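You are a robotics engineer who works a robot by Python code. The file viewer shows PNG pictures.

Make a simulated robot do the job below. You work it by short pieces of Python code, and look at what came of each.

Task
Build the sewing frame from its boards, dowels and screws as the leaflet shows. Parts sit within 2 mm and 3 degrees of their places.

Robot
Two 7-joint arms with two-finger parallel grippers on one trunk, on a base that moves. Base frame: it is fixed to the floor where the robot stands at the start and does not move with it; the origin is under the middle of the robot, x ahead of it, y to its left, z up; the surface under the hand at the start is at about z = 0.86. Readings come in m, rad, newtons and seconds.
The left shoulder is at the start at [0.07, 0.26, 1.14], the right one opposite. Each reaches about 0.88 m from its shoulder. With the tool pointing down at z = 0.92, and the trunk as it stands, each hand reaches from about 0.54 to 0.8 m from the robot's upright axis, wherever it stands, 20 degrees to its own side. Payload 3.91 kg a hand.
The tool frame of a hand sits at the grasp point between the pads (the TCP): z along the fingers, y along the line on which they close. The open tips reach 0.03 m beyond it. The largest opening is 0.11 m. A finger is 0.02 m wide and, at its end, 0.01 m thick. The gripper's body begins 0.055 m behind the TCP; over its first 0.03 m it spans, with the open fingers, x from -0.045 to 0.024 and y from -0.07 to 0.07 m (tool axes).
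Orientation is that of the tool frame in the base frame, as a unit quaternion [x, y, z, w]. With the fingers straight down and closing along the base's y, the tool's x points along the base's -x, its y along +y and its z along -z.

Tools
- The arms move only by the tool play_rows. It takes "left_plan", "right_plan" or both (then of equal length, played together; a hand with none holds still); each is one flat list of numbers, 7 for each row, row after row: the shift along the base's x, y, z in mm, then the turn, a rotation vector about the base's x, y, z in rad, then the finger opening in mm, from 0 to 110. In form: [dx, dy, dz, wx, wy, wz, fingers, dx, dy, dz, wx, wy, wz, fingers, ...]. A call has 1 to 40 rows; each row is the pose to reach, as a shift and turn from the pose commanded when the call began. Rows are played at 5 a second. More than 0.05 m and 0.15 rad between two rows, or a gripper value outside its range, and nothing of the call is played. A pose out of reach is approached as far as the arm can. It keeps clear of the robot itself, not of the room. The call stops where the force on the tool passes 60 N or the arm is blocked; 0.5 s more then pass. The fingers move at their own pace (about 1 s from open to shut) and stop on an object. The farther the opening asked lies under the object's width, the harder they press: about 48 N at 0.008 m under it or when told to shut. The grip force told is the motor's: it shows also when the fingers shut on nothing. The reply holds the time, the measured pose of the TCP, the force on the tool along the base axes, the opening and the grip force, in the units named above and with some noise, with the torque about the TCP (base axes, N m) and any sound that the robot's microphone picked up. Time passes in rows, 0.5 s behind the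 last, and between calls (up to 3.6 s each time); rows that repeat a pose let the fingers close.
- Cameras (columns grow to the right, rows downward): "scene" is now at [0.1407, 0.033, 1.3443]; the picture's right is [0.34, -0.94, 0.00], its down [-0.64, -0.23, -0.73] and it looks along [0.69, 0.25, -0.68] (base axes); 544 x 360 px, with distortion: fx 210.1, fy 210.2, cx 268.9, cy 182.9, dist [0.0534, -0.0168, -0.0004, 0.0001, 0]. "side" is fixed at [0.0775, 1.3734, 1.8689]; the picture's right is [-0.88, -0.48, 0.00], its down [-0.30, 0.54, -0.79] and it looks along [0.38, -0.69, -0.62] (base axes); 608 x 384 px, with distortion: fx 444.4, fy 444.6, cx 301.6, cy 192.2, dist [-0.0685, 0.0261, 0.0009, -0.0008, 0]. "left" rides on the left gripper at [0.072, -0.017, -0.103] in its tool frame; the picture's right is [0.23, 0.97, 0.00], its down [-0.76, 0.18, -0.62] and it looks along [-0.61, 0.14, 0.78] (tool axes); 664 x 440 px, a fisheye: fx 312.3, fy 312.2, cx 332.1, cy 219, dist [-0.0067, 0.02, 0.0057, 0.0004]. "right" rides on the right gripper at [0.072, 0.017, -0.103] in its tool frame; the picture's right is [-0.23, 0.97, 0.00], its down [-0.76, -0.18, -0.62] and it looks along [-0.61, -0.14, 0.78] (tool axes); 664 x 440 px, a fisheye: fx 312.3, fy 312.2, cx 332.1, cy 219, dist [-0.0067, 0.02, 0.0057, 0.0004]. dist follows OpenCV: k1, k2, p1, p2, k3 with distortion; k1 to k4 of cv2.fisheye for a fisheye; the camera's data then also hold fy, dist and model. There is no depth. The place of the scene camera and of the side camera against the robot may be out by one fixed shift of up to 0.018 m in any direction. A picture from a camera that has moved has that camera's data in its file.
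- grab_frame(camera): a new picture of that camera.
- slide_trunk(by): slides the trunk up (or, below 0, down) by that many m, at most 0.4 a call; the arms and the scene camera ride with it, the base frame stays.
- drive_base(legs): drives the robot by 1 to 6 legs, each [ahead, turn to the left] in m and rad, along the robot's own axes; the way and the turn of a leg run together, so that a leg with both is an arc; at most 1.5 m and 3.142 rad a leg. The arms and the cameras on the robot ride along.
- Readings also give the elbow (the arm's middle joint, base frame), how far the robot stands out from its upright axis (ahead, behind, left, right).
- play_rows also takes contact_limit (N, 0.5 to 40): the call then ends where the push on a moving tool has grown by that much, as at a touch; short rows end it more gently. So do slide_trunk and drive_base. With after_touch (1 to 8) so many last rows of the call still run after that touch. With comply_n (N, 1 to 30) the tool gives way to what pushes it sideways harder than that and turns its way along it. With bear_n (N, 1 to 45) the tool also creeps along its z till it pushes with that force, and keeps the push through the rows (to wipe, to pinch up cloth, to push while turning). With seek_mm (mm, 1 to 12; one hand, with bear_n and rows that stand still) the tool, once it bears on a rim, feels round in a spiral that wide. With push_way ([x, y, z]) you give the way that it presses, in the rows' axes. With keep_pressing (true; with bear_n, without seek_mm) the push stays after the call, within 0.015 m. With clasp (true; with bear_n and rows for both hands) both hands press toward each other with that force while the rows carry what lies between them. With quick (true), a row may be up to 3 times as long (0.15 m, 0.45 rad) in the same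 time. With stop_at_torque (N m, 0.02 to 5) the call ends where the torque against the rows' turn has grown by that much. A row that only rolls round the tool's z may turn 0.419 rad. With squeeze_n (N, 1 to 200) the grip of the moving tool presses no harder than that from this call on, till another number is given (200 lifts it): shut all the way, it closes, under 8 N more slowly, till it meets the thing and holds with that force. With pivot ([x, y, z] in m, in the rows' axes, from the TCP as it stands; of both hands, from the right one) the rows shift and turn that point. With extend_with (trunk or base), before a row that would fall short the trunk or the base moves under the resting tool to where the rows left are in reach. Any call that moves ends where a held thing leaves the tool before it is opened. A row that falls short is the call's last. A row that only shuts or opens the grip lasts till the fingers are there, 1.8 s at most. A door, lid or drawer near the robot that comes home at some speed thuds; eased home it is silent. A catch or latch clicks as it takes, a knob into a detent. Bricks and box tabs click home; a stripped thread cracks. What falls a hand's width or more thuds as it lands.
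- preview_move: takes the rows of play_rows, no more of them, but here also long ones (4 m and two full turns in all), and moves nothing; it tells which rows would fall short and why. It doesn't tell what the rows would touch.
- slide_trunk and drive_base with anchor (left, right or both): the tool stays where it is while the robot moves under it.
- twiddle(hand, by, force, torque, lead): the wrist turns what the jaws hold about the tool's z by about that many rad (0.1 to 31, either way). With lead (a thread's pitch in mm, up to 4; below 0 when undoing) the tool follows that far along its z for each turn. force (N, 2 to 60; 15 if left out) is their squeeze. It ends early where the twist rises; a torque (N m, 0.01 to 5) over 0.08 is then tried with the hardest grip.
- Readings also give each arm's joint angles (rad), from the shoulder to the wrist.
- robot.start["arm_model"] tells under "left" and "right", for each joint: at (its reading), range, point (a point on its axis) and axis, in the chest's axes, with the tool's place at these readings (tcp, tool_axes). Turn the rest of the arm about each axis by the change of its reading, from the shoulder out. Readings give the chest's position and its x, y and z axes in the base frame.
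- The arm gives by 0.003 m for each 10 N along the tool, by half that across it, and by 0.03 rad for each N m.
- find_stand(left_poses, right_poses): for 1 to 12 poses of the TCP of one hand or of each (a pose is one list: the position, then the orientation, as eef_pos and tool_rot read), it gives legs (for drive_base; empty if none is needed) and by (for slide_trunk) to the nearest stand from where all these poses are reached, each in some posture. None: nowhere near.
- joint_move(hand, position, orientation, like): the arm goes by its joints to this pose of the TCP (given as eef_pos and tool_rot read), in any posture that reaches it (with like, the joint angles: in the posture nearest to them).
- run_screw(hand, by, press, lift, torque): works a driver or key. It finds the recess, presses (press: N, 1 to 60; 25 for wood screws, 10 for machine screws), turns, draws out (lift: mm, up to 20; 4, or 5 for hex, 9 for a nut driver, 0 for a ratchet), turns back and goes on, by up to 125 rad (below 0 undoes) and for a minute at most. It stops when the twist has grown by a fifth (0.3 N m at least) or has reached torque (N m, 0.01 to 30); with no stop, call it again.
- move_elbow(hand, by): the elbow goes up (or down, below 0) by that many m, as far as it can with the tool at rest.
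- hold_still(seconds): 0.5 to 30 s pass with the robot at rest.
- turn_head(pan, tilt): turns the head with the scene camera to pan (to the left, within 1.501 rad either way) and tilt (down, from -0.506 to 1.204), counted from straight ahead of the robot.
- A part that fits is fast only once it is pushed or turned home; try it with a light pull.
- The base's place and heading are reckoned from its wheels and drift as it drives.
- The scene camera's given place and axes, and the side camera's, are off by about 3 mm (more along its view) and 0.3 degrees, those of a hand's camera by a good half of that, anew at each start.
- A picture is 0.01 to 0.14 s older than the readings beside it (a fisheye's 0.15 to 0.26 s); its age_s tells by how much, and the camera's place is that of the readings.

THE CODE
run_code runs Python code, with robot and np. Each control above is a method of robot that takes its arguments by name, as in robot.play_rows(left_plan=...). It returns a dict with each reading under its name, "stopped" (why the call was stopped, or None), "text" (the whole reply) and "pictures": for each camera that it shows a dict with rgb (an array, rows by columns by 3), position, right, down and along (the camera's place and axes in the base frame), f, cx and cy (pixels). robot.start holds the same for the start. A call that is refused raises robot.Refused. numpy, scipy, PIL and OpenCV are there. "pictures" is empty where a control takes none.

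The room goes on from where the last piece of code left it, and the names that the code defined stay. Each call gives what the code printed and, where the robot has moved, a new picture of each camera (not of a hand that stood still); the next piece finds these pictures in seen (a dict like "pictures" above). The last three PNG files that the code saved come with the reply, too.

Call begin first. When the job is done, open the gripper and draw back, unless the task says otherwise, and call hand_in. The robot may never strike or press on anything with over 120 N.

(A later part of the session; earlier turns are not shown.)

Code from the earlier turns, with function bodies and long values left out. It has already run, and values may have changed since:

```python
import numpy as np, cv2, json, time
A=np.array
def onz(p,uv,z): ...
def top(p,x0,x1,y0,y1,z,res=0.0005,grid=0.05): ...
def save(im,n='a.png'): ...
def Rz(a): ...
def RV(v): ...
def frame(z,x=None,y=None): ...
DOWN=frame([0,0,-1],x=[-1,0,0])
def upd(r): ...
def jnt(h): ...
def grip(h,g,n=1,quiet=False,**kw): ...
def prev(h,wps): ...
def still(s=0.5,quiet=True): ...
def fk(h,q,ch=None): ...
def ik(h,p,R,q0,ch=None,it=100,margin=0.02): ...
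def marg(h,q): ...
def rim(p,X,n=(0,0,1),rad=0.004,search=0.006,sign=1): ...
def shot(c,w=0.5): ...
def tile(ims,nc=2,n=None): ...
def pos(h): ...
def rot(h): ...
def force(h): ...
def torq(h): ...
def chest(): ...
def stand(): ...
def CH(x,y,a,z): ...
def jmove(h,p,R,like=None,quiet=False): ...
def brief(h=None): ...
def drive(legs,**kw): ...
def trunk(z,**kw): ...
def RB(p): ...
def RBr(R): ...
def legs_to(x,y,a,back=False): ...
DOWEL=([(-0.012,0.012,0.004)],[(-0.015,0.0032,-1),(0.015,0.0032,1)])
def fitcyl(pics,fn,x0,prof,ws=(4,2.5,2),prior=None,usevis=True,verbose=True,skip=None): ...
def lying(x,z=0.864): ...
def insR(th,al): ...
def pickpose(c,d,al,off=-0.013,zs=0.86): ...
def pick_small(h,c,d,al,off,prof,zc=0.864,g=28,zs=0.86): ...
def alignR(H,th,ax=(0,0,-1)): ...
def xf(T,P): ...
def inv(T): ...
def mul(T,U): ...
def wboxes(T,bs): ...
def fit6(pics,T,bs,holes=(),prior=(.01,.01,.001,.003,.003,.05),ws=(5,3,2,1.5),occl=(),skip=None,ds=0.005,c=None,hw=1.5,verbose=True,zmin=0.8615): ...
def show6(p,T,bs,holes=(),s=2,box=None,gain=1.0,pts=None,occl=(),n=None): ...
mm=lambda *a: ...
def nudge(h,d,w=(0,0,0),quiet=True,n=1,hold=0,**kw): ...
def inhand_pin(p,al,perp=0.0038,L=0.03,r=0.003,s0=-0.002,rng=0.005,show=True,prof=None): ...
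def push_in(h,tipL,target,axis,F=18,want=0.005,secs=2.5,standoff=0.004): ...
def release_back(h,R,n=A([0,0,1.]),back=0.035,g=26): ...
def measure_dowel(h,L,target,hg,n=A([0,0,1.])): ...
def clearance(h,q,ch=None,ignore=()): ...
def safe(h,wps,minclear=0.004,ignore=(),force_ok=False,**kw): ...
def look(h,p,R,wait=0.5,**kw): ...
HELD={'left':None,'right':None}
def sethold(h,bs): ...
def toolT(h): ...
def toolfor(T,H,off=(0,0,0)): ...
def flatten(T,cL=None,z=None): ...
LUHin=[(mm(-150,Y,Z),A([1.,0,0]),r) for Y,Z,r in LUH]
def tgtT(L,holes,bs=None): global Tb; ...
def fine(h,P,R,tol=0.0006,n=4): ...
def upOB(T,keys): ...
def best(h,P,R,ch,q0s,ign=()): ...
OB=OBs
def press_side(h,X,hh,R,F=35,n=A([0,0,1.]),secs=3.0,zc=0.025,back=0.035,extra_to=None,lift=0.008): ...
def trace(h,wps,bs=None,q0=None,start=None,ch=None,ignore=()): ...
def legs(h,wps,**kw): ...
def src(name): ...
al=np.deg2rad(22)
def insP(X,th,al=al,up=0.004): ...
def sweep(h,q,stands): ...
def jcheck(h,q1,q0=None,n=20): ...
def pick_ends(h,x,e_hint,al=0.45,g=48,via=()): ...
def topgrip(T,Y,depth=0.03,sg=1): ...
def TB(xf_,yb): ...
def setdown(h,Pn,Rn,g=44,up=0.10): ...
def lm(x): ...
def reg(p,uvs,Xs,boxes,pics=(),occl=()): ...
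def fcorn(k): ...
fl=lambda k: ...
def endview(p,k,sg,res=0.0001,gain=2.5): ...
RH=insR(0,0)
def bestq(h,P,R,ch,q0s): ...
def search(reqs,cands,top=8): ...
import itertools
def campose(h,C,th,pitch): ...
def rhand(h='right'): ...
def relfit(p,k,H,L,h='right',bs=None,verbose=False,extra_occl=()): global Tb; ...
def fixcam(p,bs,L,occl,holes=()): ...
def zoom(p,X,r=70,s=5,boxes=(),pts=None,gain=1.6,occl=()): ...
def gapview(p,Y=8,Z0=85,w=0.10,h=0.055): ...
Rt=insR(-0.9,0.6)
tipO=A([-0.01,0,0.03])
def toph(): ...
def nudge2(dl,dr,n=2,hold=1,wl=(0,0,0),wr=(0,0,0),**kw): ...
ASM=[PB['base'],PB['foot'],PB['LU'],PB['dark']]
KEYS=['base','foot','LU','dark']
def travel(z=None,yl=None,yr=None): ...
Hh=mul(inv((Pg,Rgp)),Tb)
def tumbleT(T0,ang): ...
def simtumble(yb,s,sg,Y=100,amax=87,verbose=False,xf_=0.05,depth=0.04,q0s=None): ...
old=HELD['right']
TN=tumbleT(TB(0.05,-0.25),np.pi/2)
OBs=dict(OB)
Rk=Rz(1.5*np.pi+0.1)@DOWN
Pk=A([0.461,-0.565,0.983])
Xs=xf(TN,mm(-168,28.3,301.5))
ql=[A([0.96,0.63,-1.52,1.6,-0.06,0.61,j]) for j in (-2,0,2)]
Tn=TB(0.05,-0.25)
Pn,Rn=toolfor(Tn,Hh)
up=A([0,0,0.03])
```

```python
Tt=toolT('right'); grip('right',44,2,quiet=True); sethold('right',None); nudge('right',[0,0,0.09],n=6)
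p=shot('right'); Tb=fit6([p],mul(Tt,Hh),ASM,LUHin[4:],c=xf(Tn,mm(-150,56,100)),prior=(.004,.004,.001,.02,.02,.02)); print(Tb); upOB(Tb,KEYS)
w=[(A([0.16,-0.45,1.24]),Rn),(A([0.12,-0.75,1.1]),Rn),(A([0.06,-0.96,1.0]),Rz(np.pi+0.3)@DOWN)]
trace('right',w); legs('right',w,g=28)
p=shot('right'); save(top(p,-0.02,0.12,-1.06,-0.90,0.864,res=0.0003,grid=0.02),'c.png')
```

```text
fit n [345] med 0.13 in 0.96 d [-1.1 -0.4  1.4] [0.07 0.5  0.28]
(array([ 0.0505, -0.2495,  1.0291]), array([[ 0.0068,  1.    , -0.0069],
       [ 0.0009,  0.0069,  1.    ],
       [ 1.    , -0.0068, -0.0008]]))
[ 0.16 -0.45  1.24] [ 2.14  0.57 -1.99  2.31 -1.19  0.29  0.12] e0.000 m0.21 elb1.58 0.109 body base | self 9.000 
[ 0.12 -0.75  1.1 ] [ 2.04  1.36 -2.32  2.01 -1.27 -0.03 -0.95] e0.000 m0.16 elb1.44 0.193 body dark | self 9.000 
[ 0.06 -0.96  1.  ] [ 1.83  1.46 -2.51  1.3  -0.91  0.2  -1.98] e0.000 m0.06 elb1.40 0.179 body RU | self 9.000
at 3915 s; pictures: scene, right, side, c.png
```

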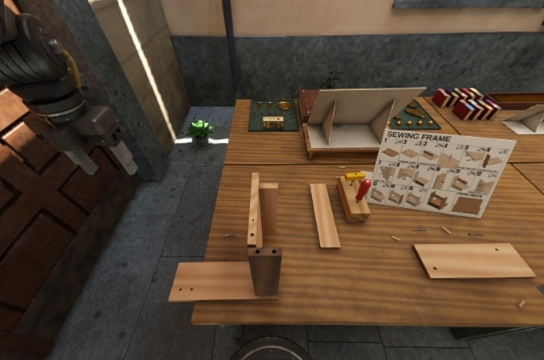

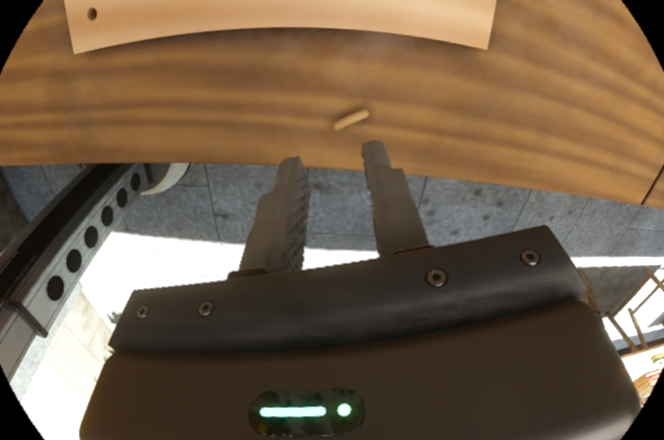

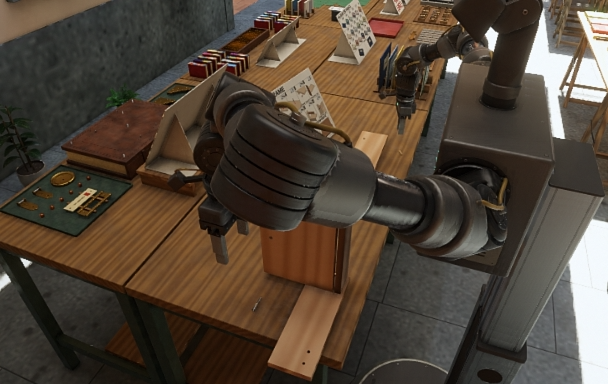

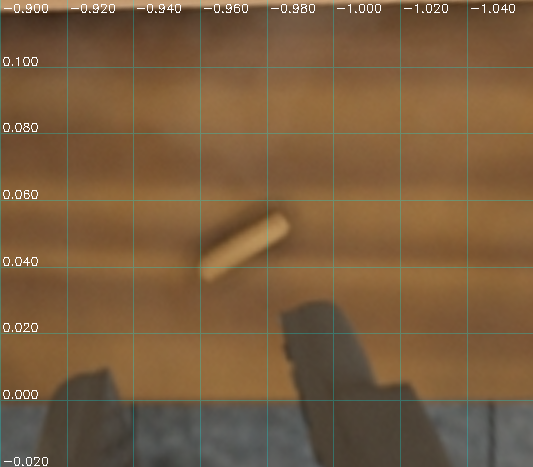

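```python
x5=fitcyl([p],lambda x:lying(x),[0.046,-0.9735,-1.05],DOWEL,prior=[.002,.002,.05],ws=(2.5,2,2)); print(x5)
c,d=lying(x5); s0=stand()
for cz in (1.3,1.36):
  for sg in (1,-1):
    P,R=pickpose(c,d*sg,al,-0.014); print(cz,sg,best('right',P,R,CH(s0[0],s0[1],s0[2],cz),[A(jnt('right')),A([1.8,1.4,-2.3,1.3,-0.9,0.2,2.3])],('table',)))
X=xf(Tb,LUHin[4][0]); print(X)
qr=[A([1.0,1.1,-2.1,1.3,1.0,-0.2,-1.5]),A([1.0,0.5,-1.8,1.6,0.2,-0.3,-1.9])]
for s in [(-0.35,-0.234,0,1.3),(-0.45,-0.234,0,1.3),(-0.45,-0.234,0,1.22),(-0.4,-0.234,0.4,1.3)]:
  for th in (0.6,0.9):
    P,R=insP(X,th); print(s,th,best('right',P,R,CH(*s),qr))
```

```text
n [44] med 0.63 in 0.53
[ 0.0459 -0.9738 -1.0493]
1.3 1 [ 1.8   1.73 -2.36  1.67 -0.78 -0.41  2.5 ] e0.000 m0.20 elb 1.27 cl 0.074 body RU
1.3 -1 [ 1.18  1.03 -2.55  0.34 -1.03  1.27 -0.97] e0.003 m0.02 elb 1.20 cl 0.056 body RU
1.36 1 [ 1.57  1.54 -2.53  1.57 -0.43 -0.33  2.63] e0.000 m0.04 elb 1.33 cl 0.074 body RU
1.36 -1 [ 0.93  0.98 -2.5   0.22 -0.51  1.37 -0.52] e0.000 m0.06 elb 1.20 cl 0.056 body RU
[0.0759 0.0181 0.8787]
(-0.35, -0.234, 0, 1.3) 0.6 [ 0.69 -0.24 -1.98  1.43  1.01 -1.01 -2.56] e0.000 m0.16 elb 1.01 cl 0.031 body LU
(-0.35, -0.234, 0, 1.3) 0.9 [ 0.79 -0.06 -1.88  1.58  0.51 -0.81 -2.31] e0.000 m0.34 elb 1.03 cl 0.015 body LU
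(-0.45, -0.234, 0, 1.3) 0.6 [ 0.83 -0.19 -1.82  1.28  0.55 -0.9  -2.17] e0.000 m0.21 elb 1.05 cl 0.031 body LU
(-0.45, -0.234, 0, 1.3) 0.9 [ 0.92 -0.07 -1.8   1.35  0.24 -0.61 -2.04] e0.000 m0.33 elb 1.07 cl 0.015 body LU
(-0.45, -0.234, 0, 1.22) 0.6 [ 0.99 -0.17 -1.78  1.5   0.43 -1.1  -2.08] e0.000 m0.23 elb 1.01 cl 0.031 body LU
(-0.45, -0.234, 0, 1.22) 0.9 [ 1.06 -0.04 -1.72  1.55  0.09 -0.77 -1.92] e0.000 m0.36 elb 1.03 cl 0.015 body LU
(-0.4, -0.234, 0.4, 1.3) 0.6 [ 0.67  0.05 -1.8   1.61  1.42 -1.02 -2.88] e0.000 m0.05 elb 1.00 cl 0.021 elbow dark
(-0.4, -0.234, 0.4, 1.3) 0.9 [ 0.82  0.28 -1.86  1.77  0.85 -0.91 -2.42] e0.000 m0.58 elb 1.04 cl -0.005 forearm dark
at 3915 s; pictures: none, as the robot has not moved
```

```python
Pb=A([0.055,0.0345,1.03]); Pd,Rd_=insP(X,0.3)
ql=[A([1.0,0.5,-1.8,1.6,0.2,-0.3,-2.2]),A([1.58,0.35,-1.57,1.96,-0.74,-0.56,-1.11])]
Vv=campose('left',[-0.03,0.2,1.0],-1.0,0.2)
reqs=[('right',Pb,RH,qr),('right',Pd,Rd_,qr),('left',Vv[0],Vv[1],ql),('left',A([0.078,0.02,1.18])-Rt@tipO,Rt,ql)]
res=search(reqs,list(itertools.product([-0.66,-0.6,-0.54],[-0.1,0.0,0.1,0.2,0.3],[0,-0.3,-0.5],[1.2,1.28])),top=10)
for m,s,ms,qs in res[:10]: print(s,[np.round(fk('left',q,CH(*s))[2][3],2) for q in qs[2:]])
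```

```text
[-0.6   0.3  -0.3   1.28] [0.7  0.85 0.79 0.55] [ 1.    0.36 -1.64  1.5   0.76 -0.65 -2.22] elb [-0.35 -0.16  1.08]
[-0.6   0.2  -0.3   1.28] [0.55 0.7  0.87 0.62] [ 0.99  0.15 -1.69  1.42  0.9  -0.76 -2.35] elb [-0.32 -0.19  1.07]
[-0.6  0.3 -0.3  1.2] [0.8  0.88 0.84 0.52] [ 1.13  0.42 -1.6   1.66  0.66 -0.81 -2.2 ] elb [-0.34 -0.18  1.05]
[-0.54  0.3  -0.3   1.28] [0.52 0.82 0.75 0.55] [ 0.93  0.44 -1.66  1.72  0.94 -0.7  -2.43] elb [-0.32 -0.18  1.07]
[-0.66  0.2  -0.3   1.2 ] [0.52 0.64 0.86 0.58] [ 1.3   0.11 -1.82  1.34  0.59 -0.9  -1.9 ] elb [-0.33 -0.19  1.09]
[-0.6   0.3  -0.5   1.28] [0.51 0.56 0.84 0.55] [ 1.04  0.11 -1.65  1.26  0.6  -0.54 -2.11] elb [-0.38 -0.13  1.09]
[-0.66  0.3  -0.3   1.28] [0.66 0.71 0.76 0.51] [ 1.06  0.26 -1.61  1.23  0.61 -0.55 -2.05] elb [-0.38 -0.13  1.1 ]
[-0.6  0.2 -0.3  1.2] [0.58 0.76 0.66 0.5 ] [ 1.13  0.18 -1.67  1.59  0.86 -0.93 -2.36] elb [-0.3  -0.21  1.04]
[-0.66  0.3  -0.3   1.2 ] [0.72 0.8  0.84 0.46] [ 1.18  0.32 -1.58  1.41  0.5  -0.7  -2.02] elb [-0.37 -0.16  1.06]
[-0.66  0.2  -0.3   1.28] [0.46 0.56 0.91 0.69] [ 1.04  0.06 -1.64  1.15  0.7  -0.66 -2.14] elb [-0.36 -0.16  1.09]
(-0.6, 0.3, -0.3, 1.28) [array([-0.15,  0.56,  1.05]), array([-0.09,  0.44,  1.34])]
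(-0.6, 0.2, -0.3, 1.28) [array([-0.16,  0.55,  1.07]), array([-0.08,  0.44,  1.34])]
(-0.6, 0.3, -0.3, 1.2) [array([-0.12,  0.57,  1.02]), array([-0.11,  0.44,  1.31])]
(-0.54, 0.3, -0.3, 1.28) [array([-0.11,  0.56,  1.03]), array([-0.03,  0.44,  1.35])]
(-0.66, 0.2, -0.3, 1.2) [array([-0.19,  0.55,  1.04]), array([-0.15,  0.42,  1.3 ])]
(-0.6, 0.3, -0.5, 1.28) [array([-0.11,  0.55,  1.06]), array([-0.04,  0.44,  1.34])]
(-0.66, 0.3, -0.3, 1.28) [array([-0.2 ,  0.54,  1.07]), array([-0.15,  0.43,  1.33])]
(-0.6, 0.2, -0.3, 1.2) [array([-0.15,  0.57,  1.03]), array([-0.09,  0.44,  1.31])]
(-0.66, 0.3, -0.3, 1.2) [array([-0.18,  0.56,  1.03]), array([-0.17,  0.41,  1.31])]
(-0.66, 0.2, -0.3, 1.28) [array([-0.21,  0.53,  1.08]), array([-0.14,  0.43,  1.33])]
at 3915 s; pictures: none, as the robot has not moved
```

```python
safe('right',[(A([0.06,-0.93,1.1]),rot('right'))],quiet=True)
trunk(1.30)
P,R=pickpose(c,d,al,-0.014)
w=[(A([0.06,-0.95,0.99]),Rz(2.2)@DOWN),(A([0.06,-0.95,0.98]),Rz(0.9)@DOWN),(A([0.05,-0.96,0.96]),Rz(-0.3)@DOWN),(P+A([0,0,0.04]),R)]
trace('right',w); print(prev('right',w))
```

```text
stand [-0.2504 -0.2335  0.004   1.2977] None
[ 0.06 -0.95  0.99] [ 1.82  1.6  -1.96  1.4  -1.43  0.02 -0.83] e0.000 m0.01 elb1.29 0.167 body RU | self 9.000 
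[ 0.06 -0.95  0.98] [ 1.81  1.6  -2.    1.4  -1.39  0.03  0.48] e0.000 m0.04 elb1.29 0.157 body RU | self 9.000 
[ 0.05 -0.96  0.96] [ 1.79  1.6  -2.06  1.36 -1.31  0.05  1.64] e0.000 m0.09 elb1.29 0.139 body RU | self 9.000 
[ 0.038 -0.96   0.932] [ 1.81  1.8  -2.17  1.73 -0.99 -0.42  2.49] e0.000 m0.21 elb1.27 0.108 body RU | self 9.000 
right hand would fall short: row 3, 4 (row 3: joint 1, 7 at its end (1 is at the shoulder); short by 0.004 m and 0.593 rad; another posture of the arm reaches the last pose; with extend_with the robot looks for a place from which the rows are in reach)
at 3918 s; pictures: scene, right, left, side
```

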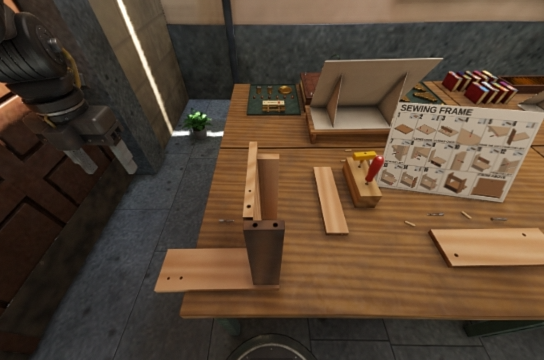

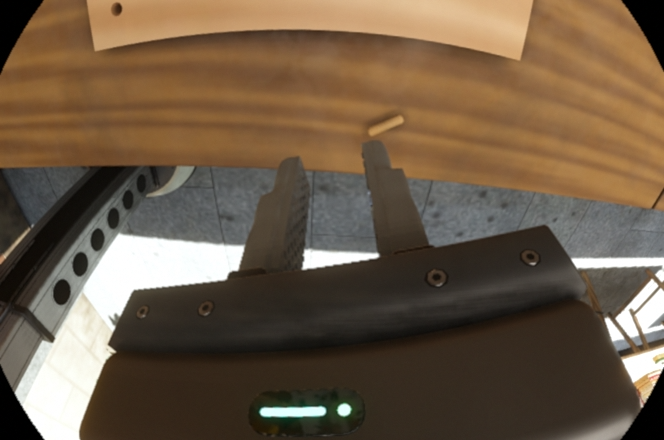

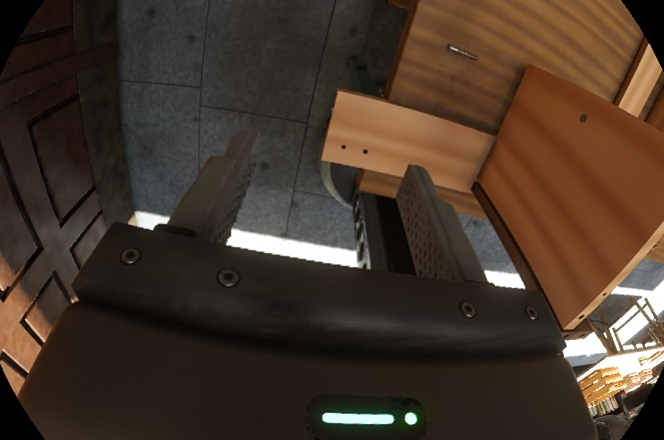

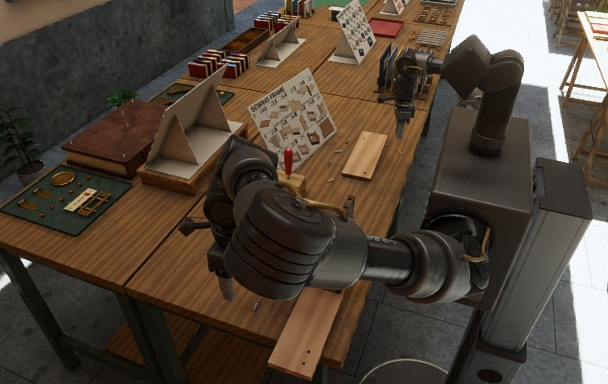

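```python
legs('right',w); brief('right')
H,im=pick_small('right',c,d,al,-0.014,DOWEL)
p=shot('right'); H,im2=inhand_pin(p,al,s0=0.0,rng=0.003)
save(tile([im,im2],2),'c.png')
```

```text
right p [ 0.0402 -0.96    0.932 ] z [ 0.186 -0.326 -0.927] x [-0.462  0.803 -0.376] gap 0.028 0.1 F [-0.5  0.6  0. ] T [-0.   -0.04 -0.01] j [ 1.46  1.75 -1.94  1.74 -0.89 -0.39  2.55]
n [46] med 0.66 in 0.59
refit [ 0.0467 -0.9736 -1.0854]
touch [-0.6 -0.8 -1. ] True [1.2 0.3 0.4]
gap 0.006 [-0.3 -0.3  0.6]
end at s=-1.6 y=0.4 score 10
at 3937 s; pictures: scene, right, side, c.png
```

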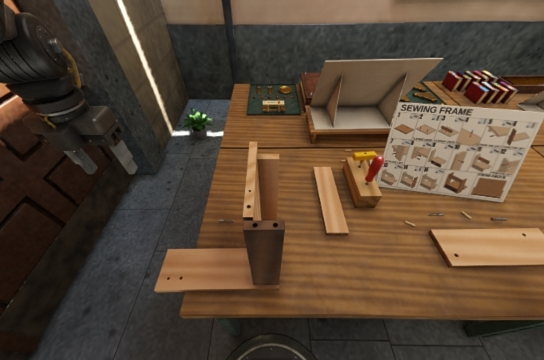

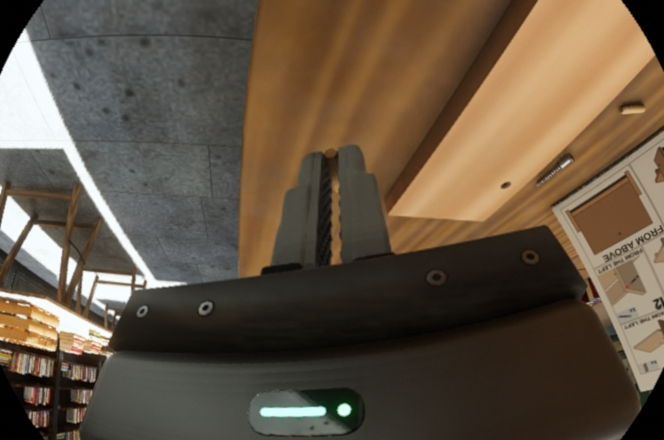

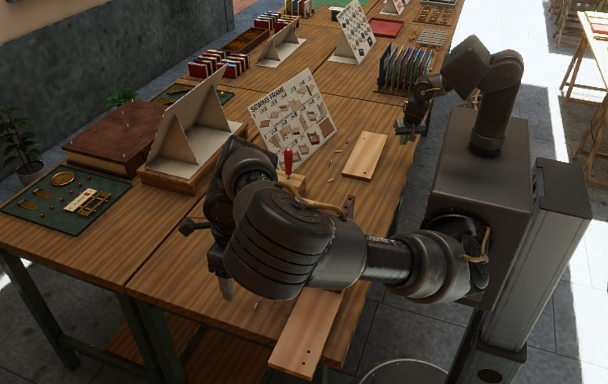

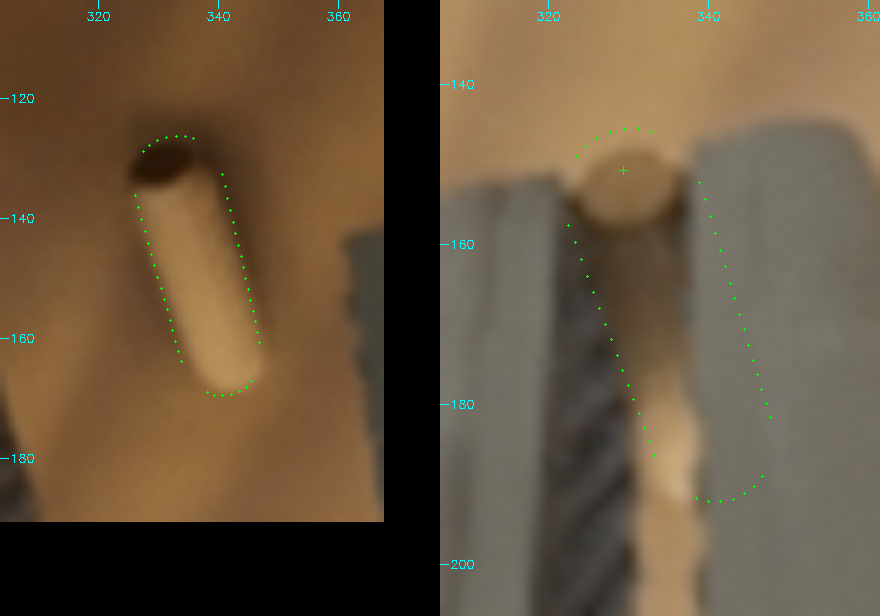

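```python
legs('right',[(A([0.05,-0.95,0.98]),Rz(0.2)@DOWN),(A([0.08,-0.88,1.02]),Rz(1.5)@DOWN),(A([0.12,-0.75,1.1]),Rz(2.8)@DOWN),(A([0.19,-0.57,1.2]),Rz(np.pi)@DOWN)])
trunk(1.41); travel()
def goto(x,y,a,back=False,minc=0.06):
    s0=stand(); L=legs_to(x,y,a,back); th=s0[2]+L[0][1]
    route=[(s0[0],s0[1],b,s0[3]) for b in np.linspace(s0[2],th,10)]+[(s0[0]+t*np.cos(th),s0[1]+t*np.sin(th),th,s0[3]) for t in np.linspace(0,L[1][0],12)]+[(x,y,b,s0[3]) for b in np.linspace(th,th+L[2][1],10)]
    sw=sweep('left',A(jnt('left')),route),sweep('right',A(jnt('right')),route); print(np.round(L,2).tolist(),sw)
    assert min(sw[0][0],sw[1][0])>minc
    return drive(L)
goto(-0.6,0.2,-0.3,back=True)
trunk(1.28); upd(robot.turn_head(pan=0.1,tilt=0.75))
w=[(A([-0.20,-0.10,1.10]),Rz(np.pi+0.5)@DOWN),(A([-0.14,-0.08,1.05]),insR(0.7,0.9)),(A([-0.08,-0.05,1.0]),insR(0.4,al))]
trace('right',w)
```

```text
stand [-0.2479 -0.2342  0.004   1.4104] None
left p [0.2001 0.0982 1.3112] z [ 0.  0. -1.] x [1. 0. 0.] gap 0.07 0.0 F [0.1 0.1 0.8] T [-0.04 -0.01 -0.01] j [ 2.41  0.75 -2.23  2.07 -1.26  0.5  -0.38]
right p [ 0.2004 -0.5618  1.3107] z [ 0.002  0.004 -1.   ] x [1.    0.006 0.002] gap 0.006 47.8 F [0.1 0.7 0.8] T [ 0.01  0.03 -0.02] j [-0.64  2.44  0.76  2.09 -1.13  0.52 -0.35]
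[[0.0, -0.89], [-0.56, 0.0], [0.0, 0.59]] ((0.155, 'upper', 'dark', array([-0.25, -0.23, -0.89,  1.41])), (0.321, 'body', 'dark', array([-0.25, -0.23,  0.  ,  1.41])))
stand [-0.5909  0.2005 -0.2984  1.4094] None
stand [-0.591   0.2005 -0.2984  1.2798] None
[-0.2 -0.1  1.1] [-1.14  2.56  1.29  2.14 -1.26  0.26 -0.82] e0.038 m0.01 elb1.41 0.180 camera dark | self 9.000 
[-0.14 -0.08  1.05] [-1.14  2.53  0.8   2.14 -0.33 -0.22 -1.23] e0.027 m0.01 elb1.39 0.169 body dark | self 9.000 
[-0.08 -0.05  1.  ] [-1.14  2.56  0.47  2.18  0.38 -0.55 -1.36] e0.099 m0.01 elb1.39 0.167 body dark | self 9.000
at 3961 s; pictures: scene, right, left, side
```

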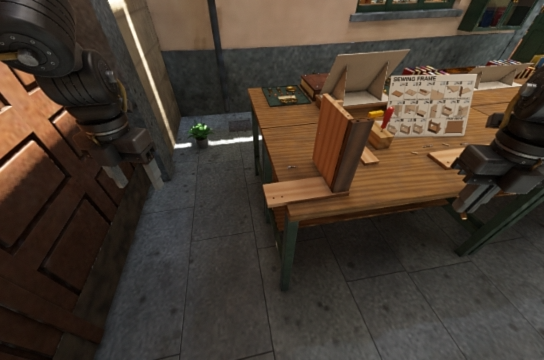

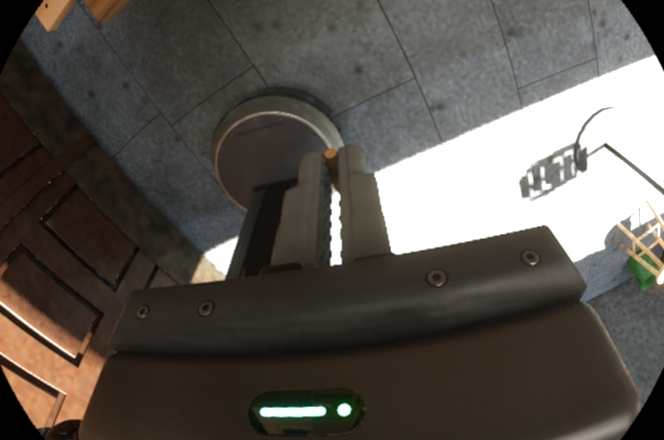

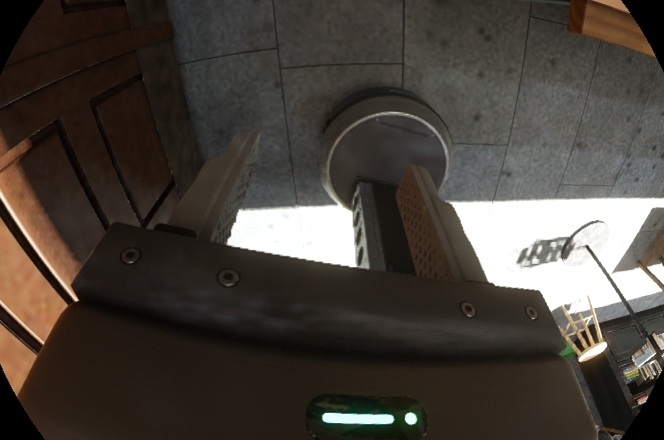

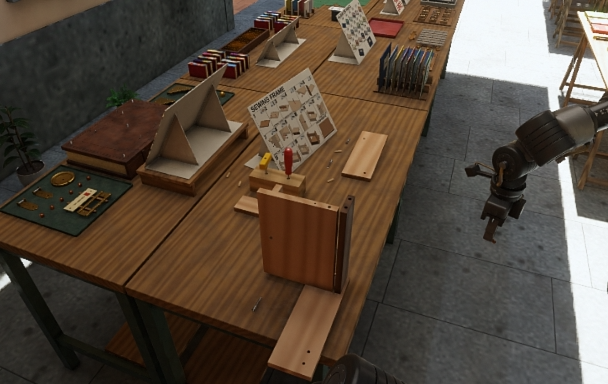

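```python
P1=A([-0.24,-0.22,1.14]); R1=Rz(np.pi)@DOWN
qn,e_=ik('right',P1,R1,A([2.3,0.7,-2.15,2.05,-1.2,0.45,-0.5]),chest()); print(qn,e_); jcheck('right',qn)
jmove('right',P1,R1,like=qn)
trace('right',w); legs('right',w); p=shot('right')
H,im2=inhand_pin(p,al,s0=0.0,rng=0.003)
save(show6(p,Tb,ASM,LUHin,s=2,box=(0,0,664,300)),'c.png'); save(im2,'b.png')
```

```text
[ 2.2789  0.6966 -2.1801  2.0913 -1.2069  0.3972 -0.5661] 0.0
jcheck (0.198, 'camera', 'dark', np.float64(0.95)) tcp range [-0.39 -0.39  1.07] [-0.24 -0.18  1.2 ]
Traceback (most recent call last):
  File "code309", line 3, in <module>
    jmove('right',P1,R1,like=qn)
    ~~~~~^^^^^^^^^^^^^^^^^^^^^^^
Refused: it found no way there; nothing moved
at 3961 s; pictures: scene, side
```

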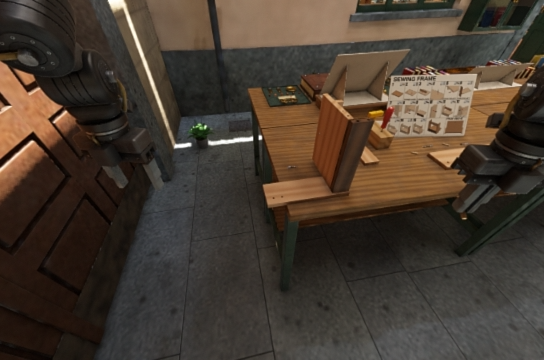

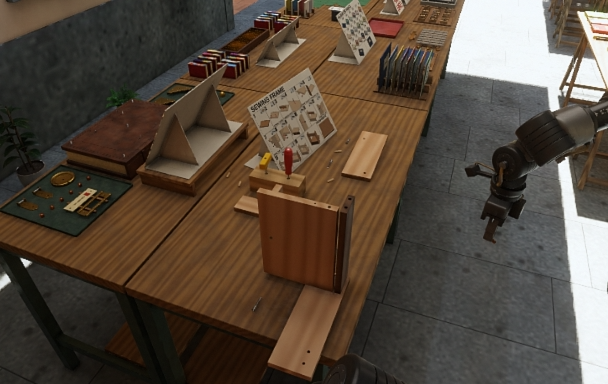

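```python
def rebranch(h,yawr=np.pi):
    sg=1 if h=='left' else -1; z=stand()[3]
    P=RB([0.30,sg*0.68,z-0.25]); R=RBr(Rz(yawr)@DOWN)
    safe(h,[(P,R)],quiet=True); brief(h)
    q=A(jnt(h)); qn,e=ik(h,P,R,A([1.6,1.6,-1.9,q[3],-1.2,0.0,q[6]]),chest()); print(np.round(qn,2),e); jcheck(h,qn)
    jmove(h,P,R,like=qn)
rebranch('right')
safe('right',[(P1,R1)])
trace('right',w)
```

```text
right p [-0.5048 -0.5386  1.0291] z [ 0.001 -0.004 -1.   ] x [ 0.956 -0.292  0.002] gap 0.006 48.0 F [ 0.6 -0.1 -0.9] T [-0.01  0.    0.  ] j [ 0.11  1.9  -0.55  1.72 -1.1   0.25 -1.47]
[ 0.59  1.72 -0.71  1.65 -1.45  0.11 -1.57] 0.0
jcheck (0.49, 'camera', 'table', np.float64(0.0)) tcp range [-0.51 -0.54  1.03] [-0.5  -0.54  1.03]
right p [-0.5041 -0.5381  1.0292] z [-0.003 -0.005 -1.   ] x [ 0.955 -0.298 -0.001] gap 0.006 48.1 F [-0.1  0.  -0.5] T [ 0.02 -0.03  0.02] j [ 0.51  1.74 -0.65  1.66 -1.42  0.12 -1.55]
right p [-0.2408 -0.2173  1.1404] z [-0.002  0.006 -1.   ] x [ 1.     0.006 -0.002] gap 0.006 48.4 F [ 0.5 -0.1 -0.6] T [0.   0.   0.05] j [-0.79  2.49  0.83  2.1  -1.08  0.41 -0.56]
[-0.2 -0.1  1.1] [-1.14  2.56  1.29  2.14 -1.26  0.26 -0.81] e0.040 m0.01 elb1.41 0.178 camera dark | self 9.000 
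[-0.14 -0.08  1.05] [-1.14  2.54  0.79  2.14 -0.33 -0.22 -1.22] e0.028 m0.01 elb1.40 0.169 body dark | self 9.000 
[-0.08 -0.05  1.  ] [-1.14  2.56  0.47  2.18  0.37 -0.55 -1.36] e0.101 m0.01 elb1.39 0.167 body dark | self 9.000
at 3970 s; pictures: scene, right, side
```

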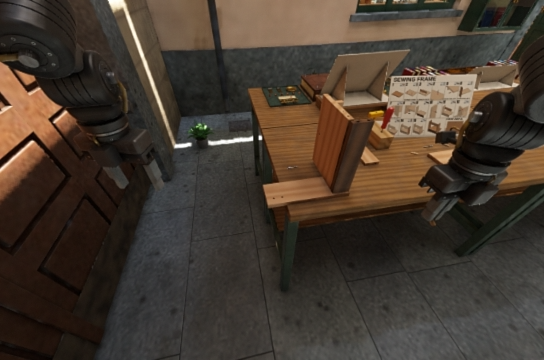

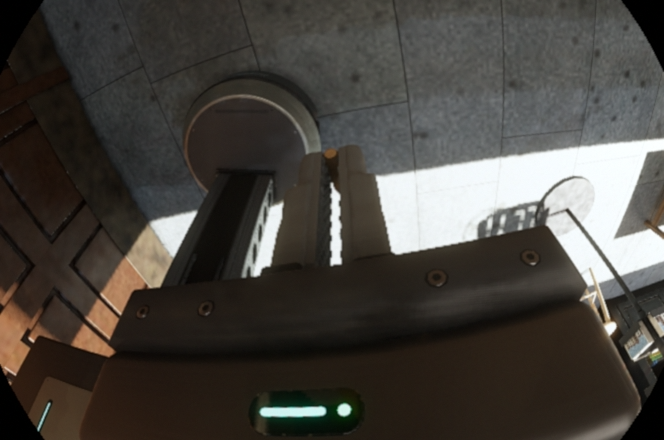

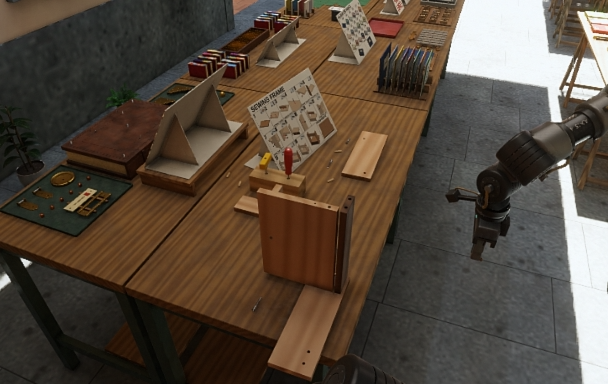

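```python
def rebranch(h,yawr=np.pi):
    sg=1 if h=='left' else -1; z=stand()[3]
    P=RB([0.30,sg*0.68,z-0.25]); R=RBr(Rz(yawr)@DOWN)
    safe(h,[(P,R)],quiet=True); q=A(jnt(h))
    P2=RB([0.40,sg*0.60,z-0.27])
    qs=[]
    for j1,j3 in ((1.9,-2.3),(2.0,-2.45),(1.8,-2.2)):
        qn,e=ik(h,P2,R,A([j1,1.3,j3,q[3],-1.0,0.0,q[6]+0.3]),chest())
        if e<1e-3 and qn[0]>1.4: qs.append(qn)
    qn=max(qs,key=lambda q:marg(h,q).min()); print(np.round(qn,2)); jcheck(h,qn)
    jmove(h,P2,R,like=qn)
rebranch('right')
safe('right',[(P1,R1)])
trace('right',w)
```

```text
[ 2.24  1.33 -2.44  1.69 -1.34  0.12 -1.27]
jcheck (0.369, 'camera', 'table', np.float64(0.84)) tcp range [-0.52 -0.54  0.94] [-0.39 -0.46  1.03]
right p [-0.3865 -0.4902  1.0116] z [-0.002 -0.002 -1.   ] x [ 0.957 -0.29  -0.002] gap 0.006 47.9 F [ 0.2 -0.3 -0.6] T [-0.02 -0.01 -0.01] j [ 2.19  1.34 -2.36  1.69 -1.37  0.11 -1.27]
right p [-0.2388 -0.2204  1.1404] z [ 0.006  0.004 -1.   ] x [ 1.    -0.004  0.006] gap 0.006 47.9 F [-0.4 -0.2  0.1] T [ 0.03 -0.02 -0.01] j [ 2.24  0.72 -2.11  2.09 -1.26  0.39 -0.57]
[-0.2 -0.1  1.1] [ 2.09  0.41 -2.03  2.06 -1.14  0.31 -0.76] e0.000 m0.23 elb1.45 0.174 camera dark | self 9.000 
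[-0.14 -0.08  1.05] [ 1.78  0.73 -1.97  2.14 -0.63 -0.24 -1.27] e0.000 m0.37 elb1.33 0.170 body dark | self 9.000 
[-0.08 -0.05  1.  ] [ 1.23  0.71 -1.87  2.04  0.23 -0.67 -1.87] e0.000 m0.37 elb1.17 0.158 body dark | self 9.000
at 3981 s; pictures: scene, side
```

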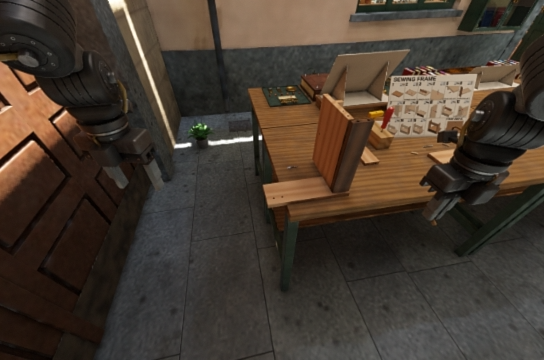

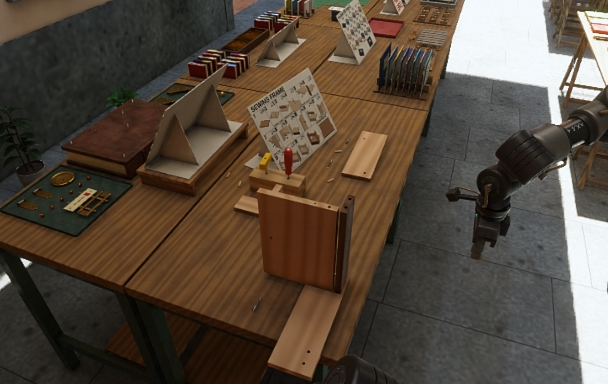

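```python
w[2]=(A([-0.06,-0.03,0.96]),insR(0.3,al))
legs('right',w); p=shot('right')
H,im2=inhand_pin(p,al,s0=0.0,rng=0.003)
save(tile([show6(p,Tb,ASM,LUHin,s=2,box=(100,0,664,300)),im2],1),'c.png')
```

```text
end at s=-0.7 y=0.5 score 63
at 3986 s; pictures: scene, right, side, c.png
```

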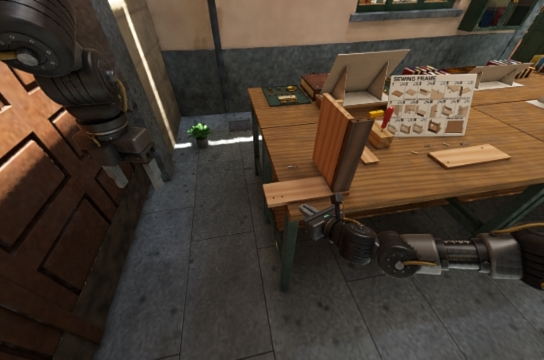

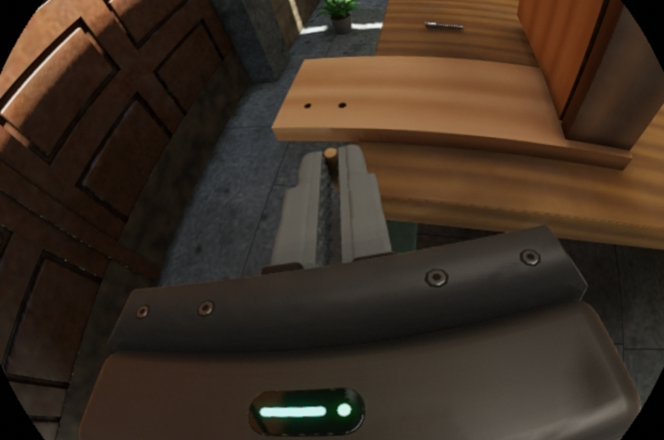

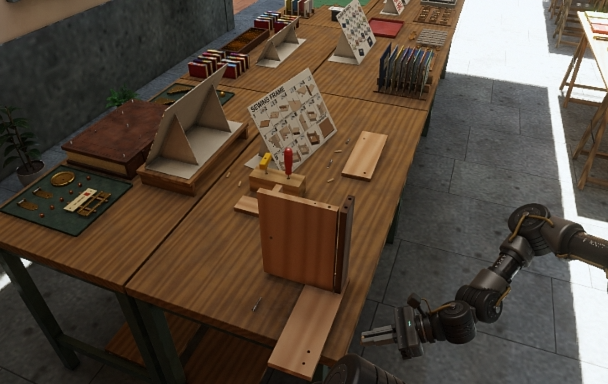

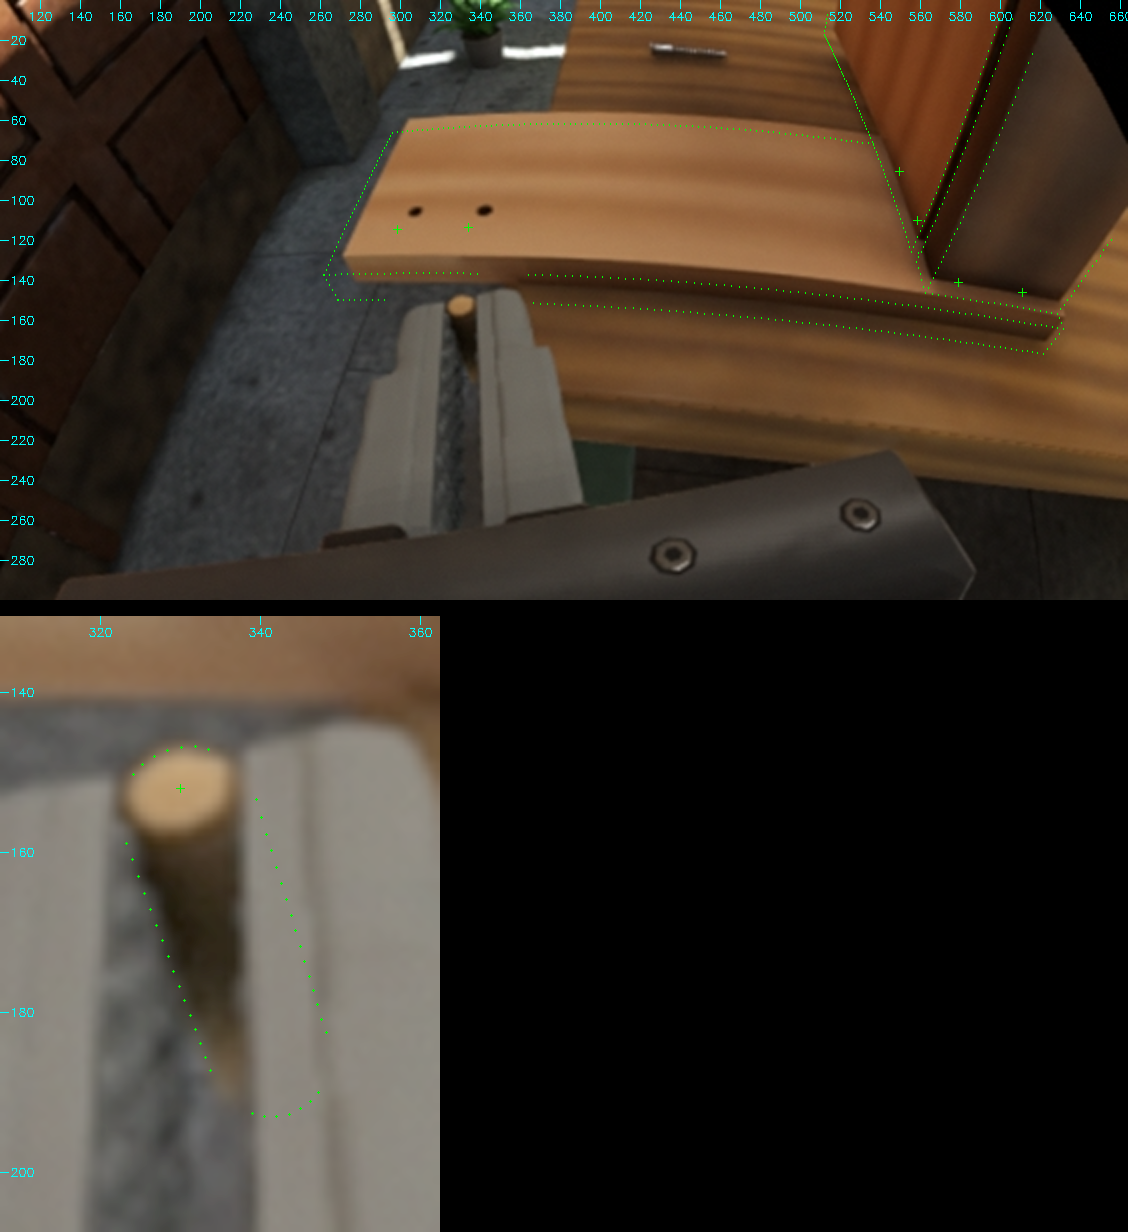

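```python
Tb=flatten(Tb,mm(-150,56,165),0.878)
reg(p,[(342.5,105),(271,128),(304,59.5),(633,153)],[xf(Tb,mm(*L_)) for L_ in [(-150,28.3,267.6),(-150,0,330),(-150,112,330),(-150,0,0)]],wboxes(Tb,ASM)); upOB(Tb,KEYS)
print('table edge',onz(p,(377,52),0.86),onz(p,(385,5),0.86))
LB=LUHin[4][0]; R=alignR(H,0.3); tipL=H[0]+H[1]*0.015; X=xf(Tb,LB); dh=A([np.cos(0.3),np.sin(0.3),0])
p=look('right',X+A([0,0,0.014])-dh*0.06-R@tipL,R)
Tb=fit6([p],Tb,ASM,[],c=X,prior=(.004,.004,.001,.004,.004,.02))
for k,r_ in ((4,0.0038),(5,0.0032)):
    uv,Xr,dia,rms=rim(p,xf(Tb,LUHin[k][0]),A([0,0,1.]),rad=r_,search=0.003); print(np.round(xf(inv(Tb),Xr)*1000,1),dia,rms)
X=xf(Tb,LB); safe('right',[(X+A([0,0,0.006])-R@tipL,R)],step=0.01,quiet=True,contact_limit=4)
p,X,dep=push_in('right',tipL,tgtT(LB,[]),[0,0,-1],F=18)
save(show6(p,Tb,ASM,LUHin,s=2,box=(100,0,664,300)),'c.png')
```

```text
coarse [12.4 -6.5  0. ] 0.41
n [287] med 0.13 in 0.99
[-0.001   0.003  -0.0203]
stand [-0.605   0.1954 -0.2855  1.2786]
table edge [0.1968 0.0036 0.86  ] [0.3433 0.0094 0.86  ]
fit n [205] med 0.09 in 1.00 d [-0.4 -0.9 -0.1] [-0.02 -0.13  0.01]
[-150.    29.   267.9] 0.007154382999891122 0.09954708052471888
[-150.    29.   301.8] 0.006540821454837759 0.0853608733941276
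fit n [131] med 0.07 in 1.00 d [-0.2  0.9  0.1] [0.04 0.05 0.  ]
  err [-0.75 -0.15 -1.11]
fit n [129] med 0.07 in 0.99 d [ 1.2 -1.5 -0.6] [ 0.02 -0.   -0.01]
  err [ 0.1  -0.42  0.39]
first touch [-0.5  0.4 -3.2] [ 1.4 -0.   2.2]
press moved [ 1.   1.3 -7.3] F [ 0.7 -1.4 13.7] T [ 0.07 -0.44 -0.02] None
fit n [126] med 0.09 in 1.00 d [-1.2  1.3  0.5] [-0.01 -0.02  0.12]
after press [ 1.7  0.5 -9.9] depth 9.9 [-0.  -1.7 16.5]
at 3998 s; pictures: scene, right, side, c.png
```

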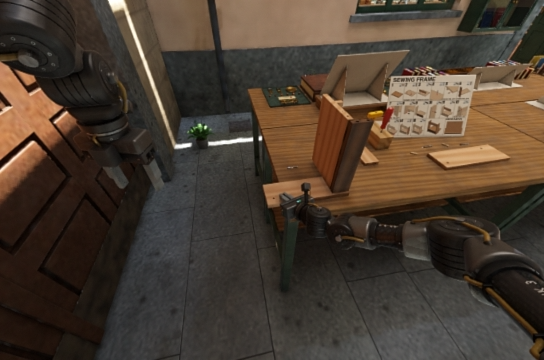

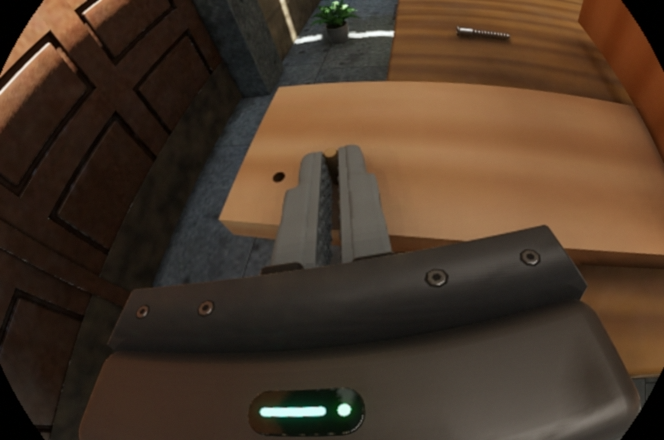

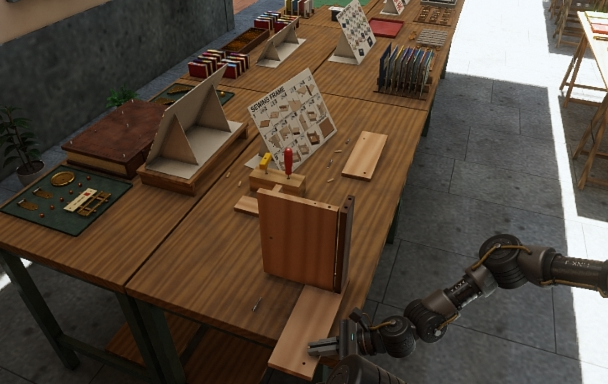

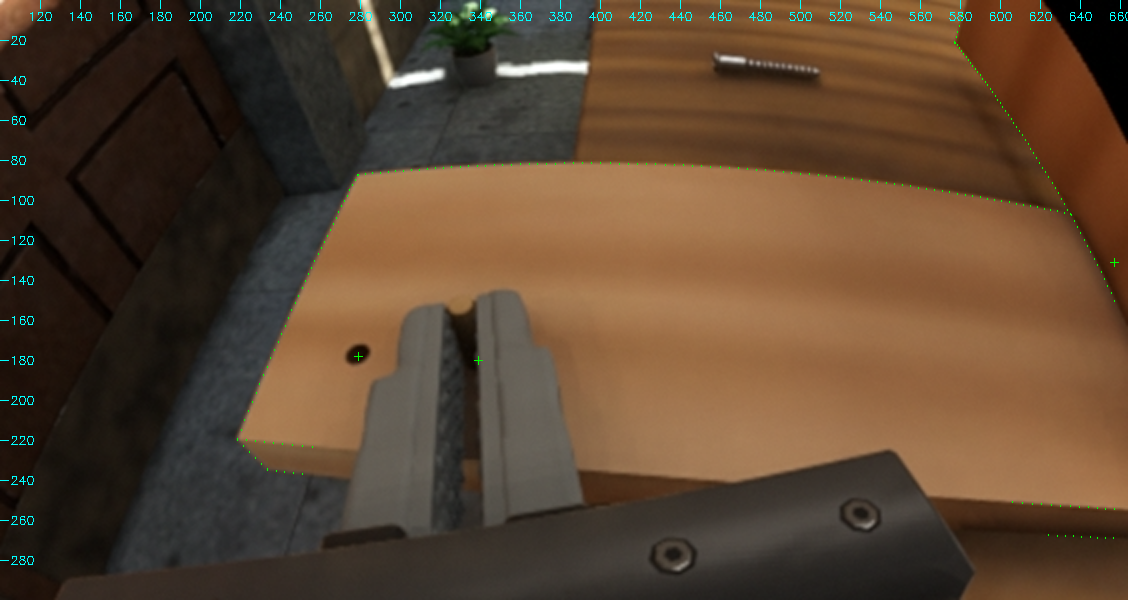

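```python
LB=mm(-150,28.8,267.9); LS=mm(-150,28.8,301.8)
release_back('right',R)
X,hh,im=measure_dowel('right',LB,tgtT(LB,[]),0.0205)
press_side('right',X,hh,R,F=36,zc=0.025)
grip('right',36,1,quiet=True)
X,hh,im2=measure_dowel('right',LB,tgtT(LB,[]),0.018)
save(tile([im,im2],2),'c.png'); print(Tb)
```

```text
fit n [165] med 0.07 in 1.00 d [-2.1 -0.8 -0.3] [0.03 0.03 0.58]
height 20.4
touch at 20.2, pressed to 17.5 with [-1.5 -3.2 36.4] None
fit n [151] med 0.07 in 1.00 d [-0.8 -0.9 -0.2] [-0.01  0.01 -0.05]
height 18.0
(array([ 0.0488, -0.2519,  1.027 ]), array([[-0.001 ,  0.9998, -0.0184],
       [-0.0011,  0.0184,  0.9998],
       [ 1.    ,  0.001 ,  0.0011]]))
at 4022 s; pictures: scene, right, side, c.png
```

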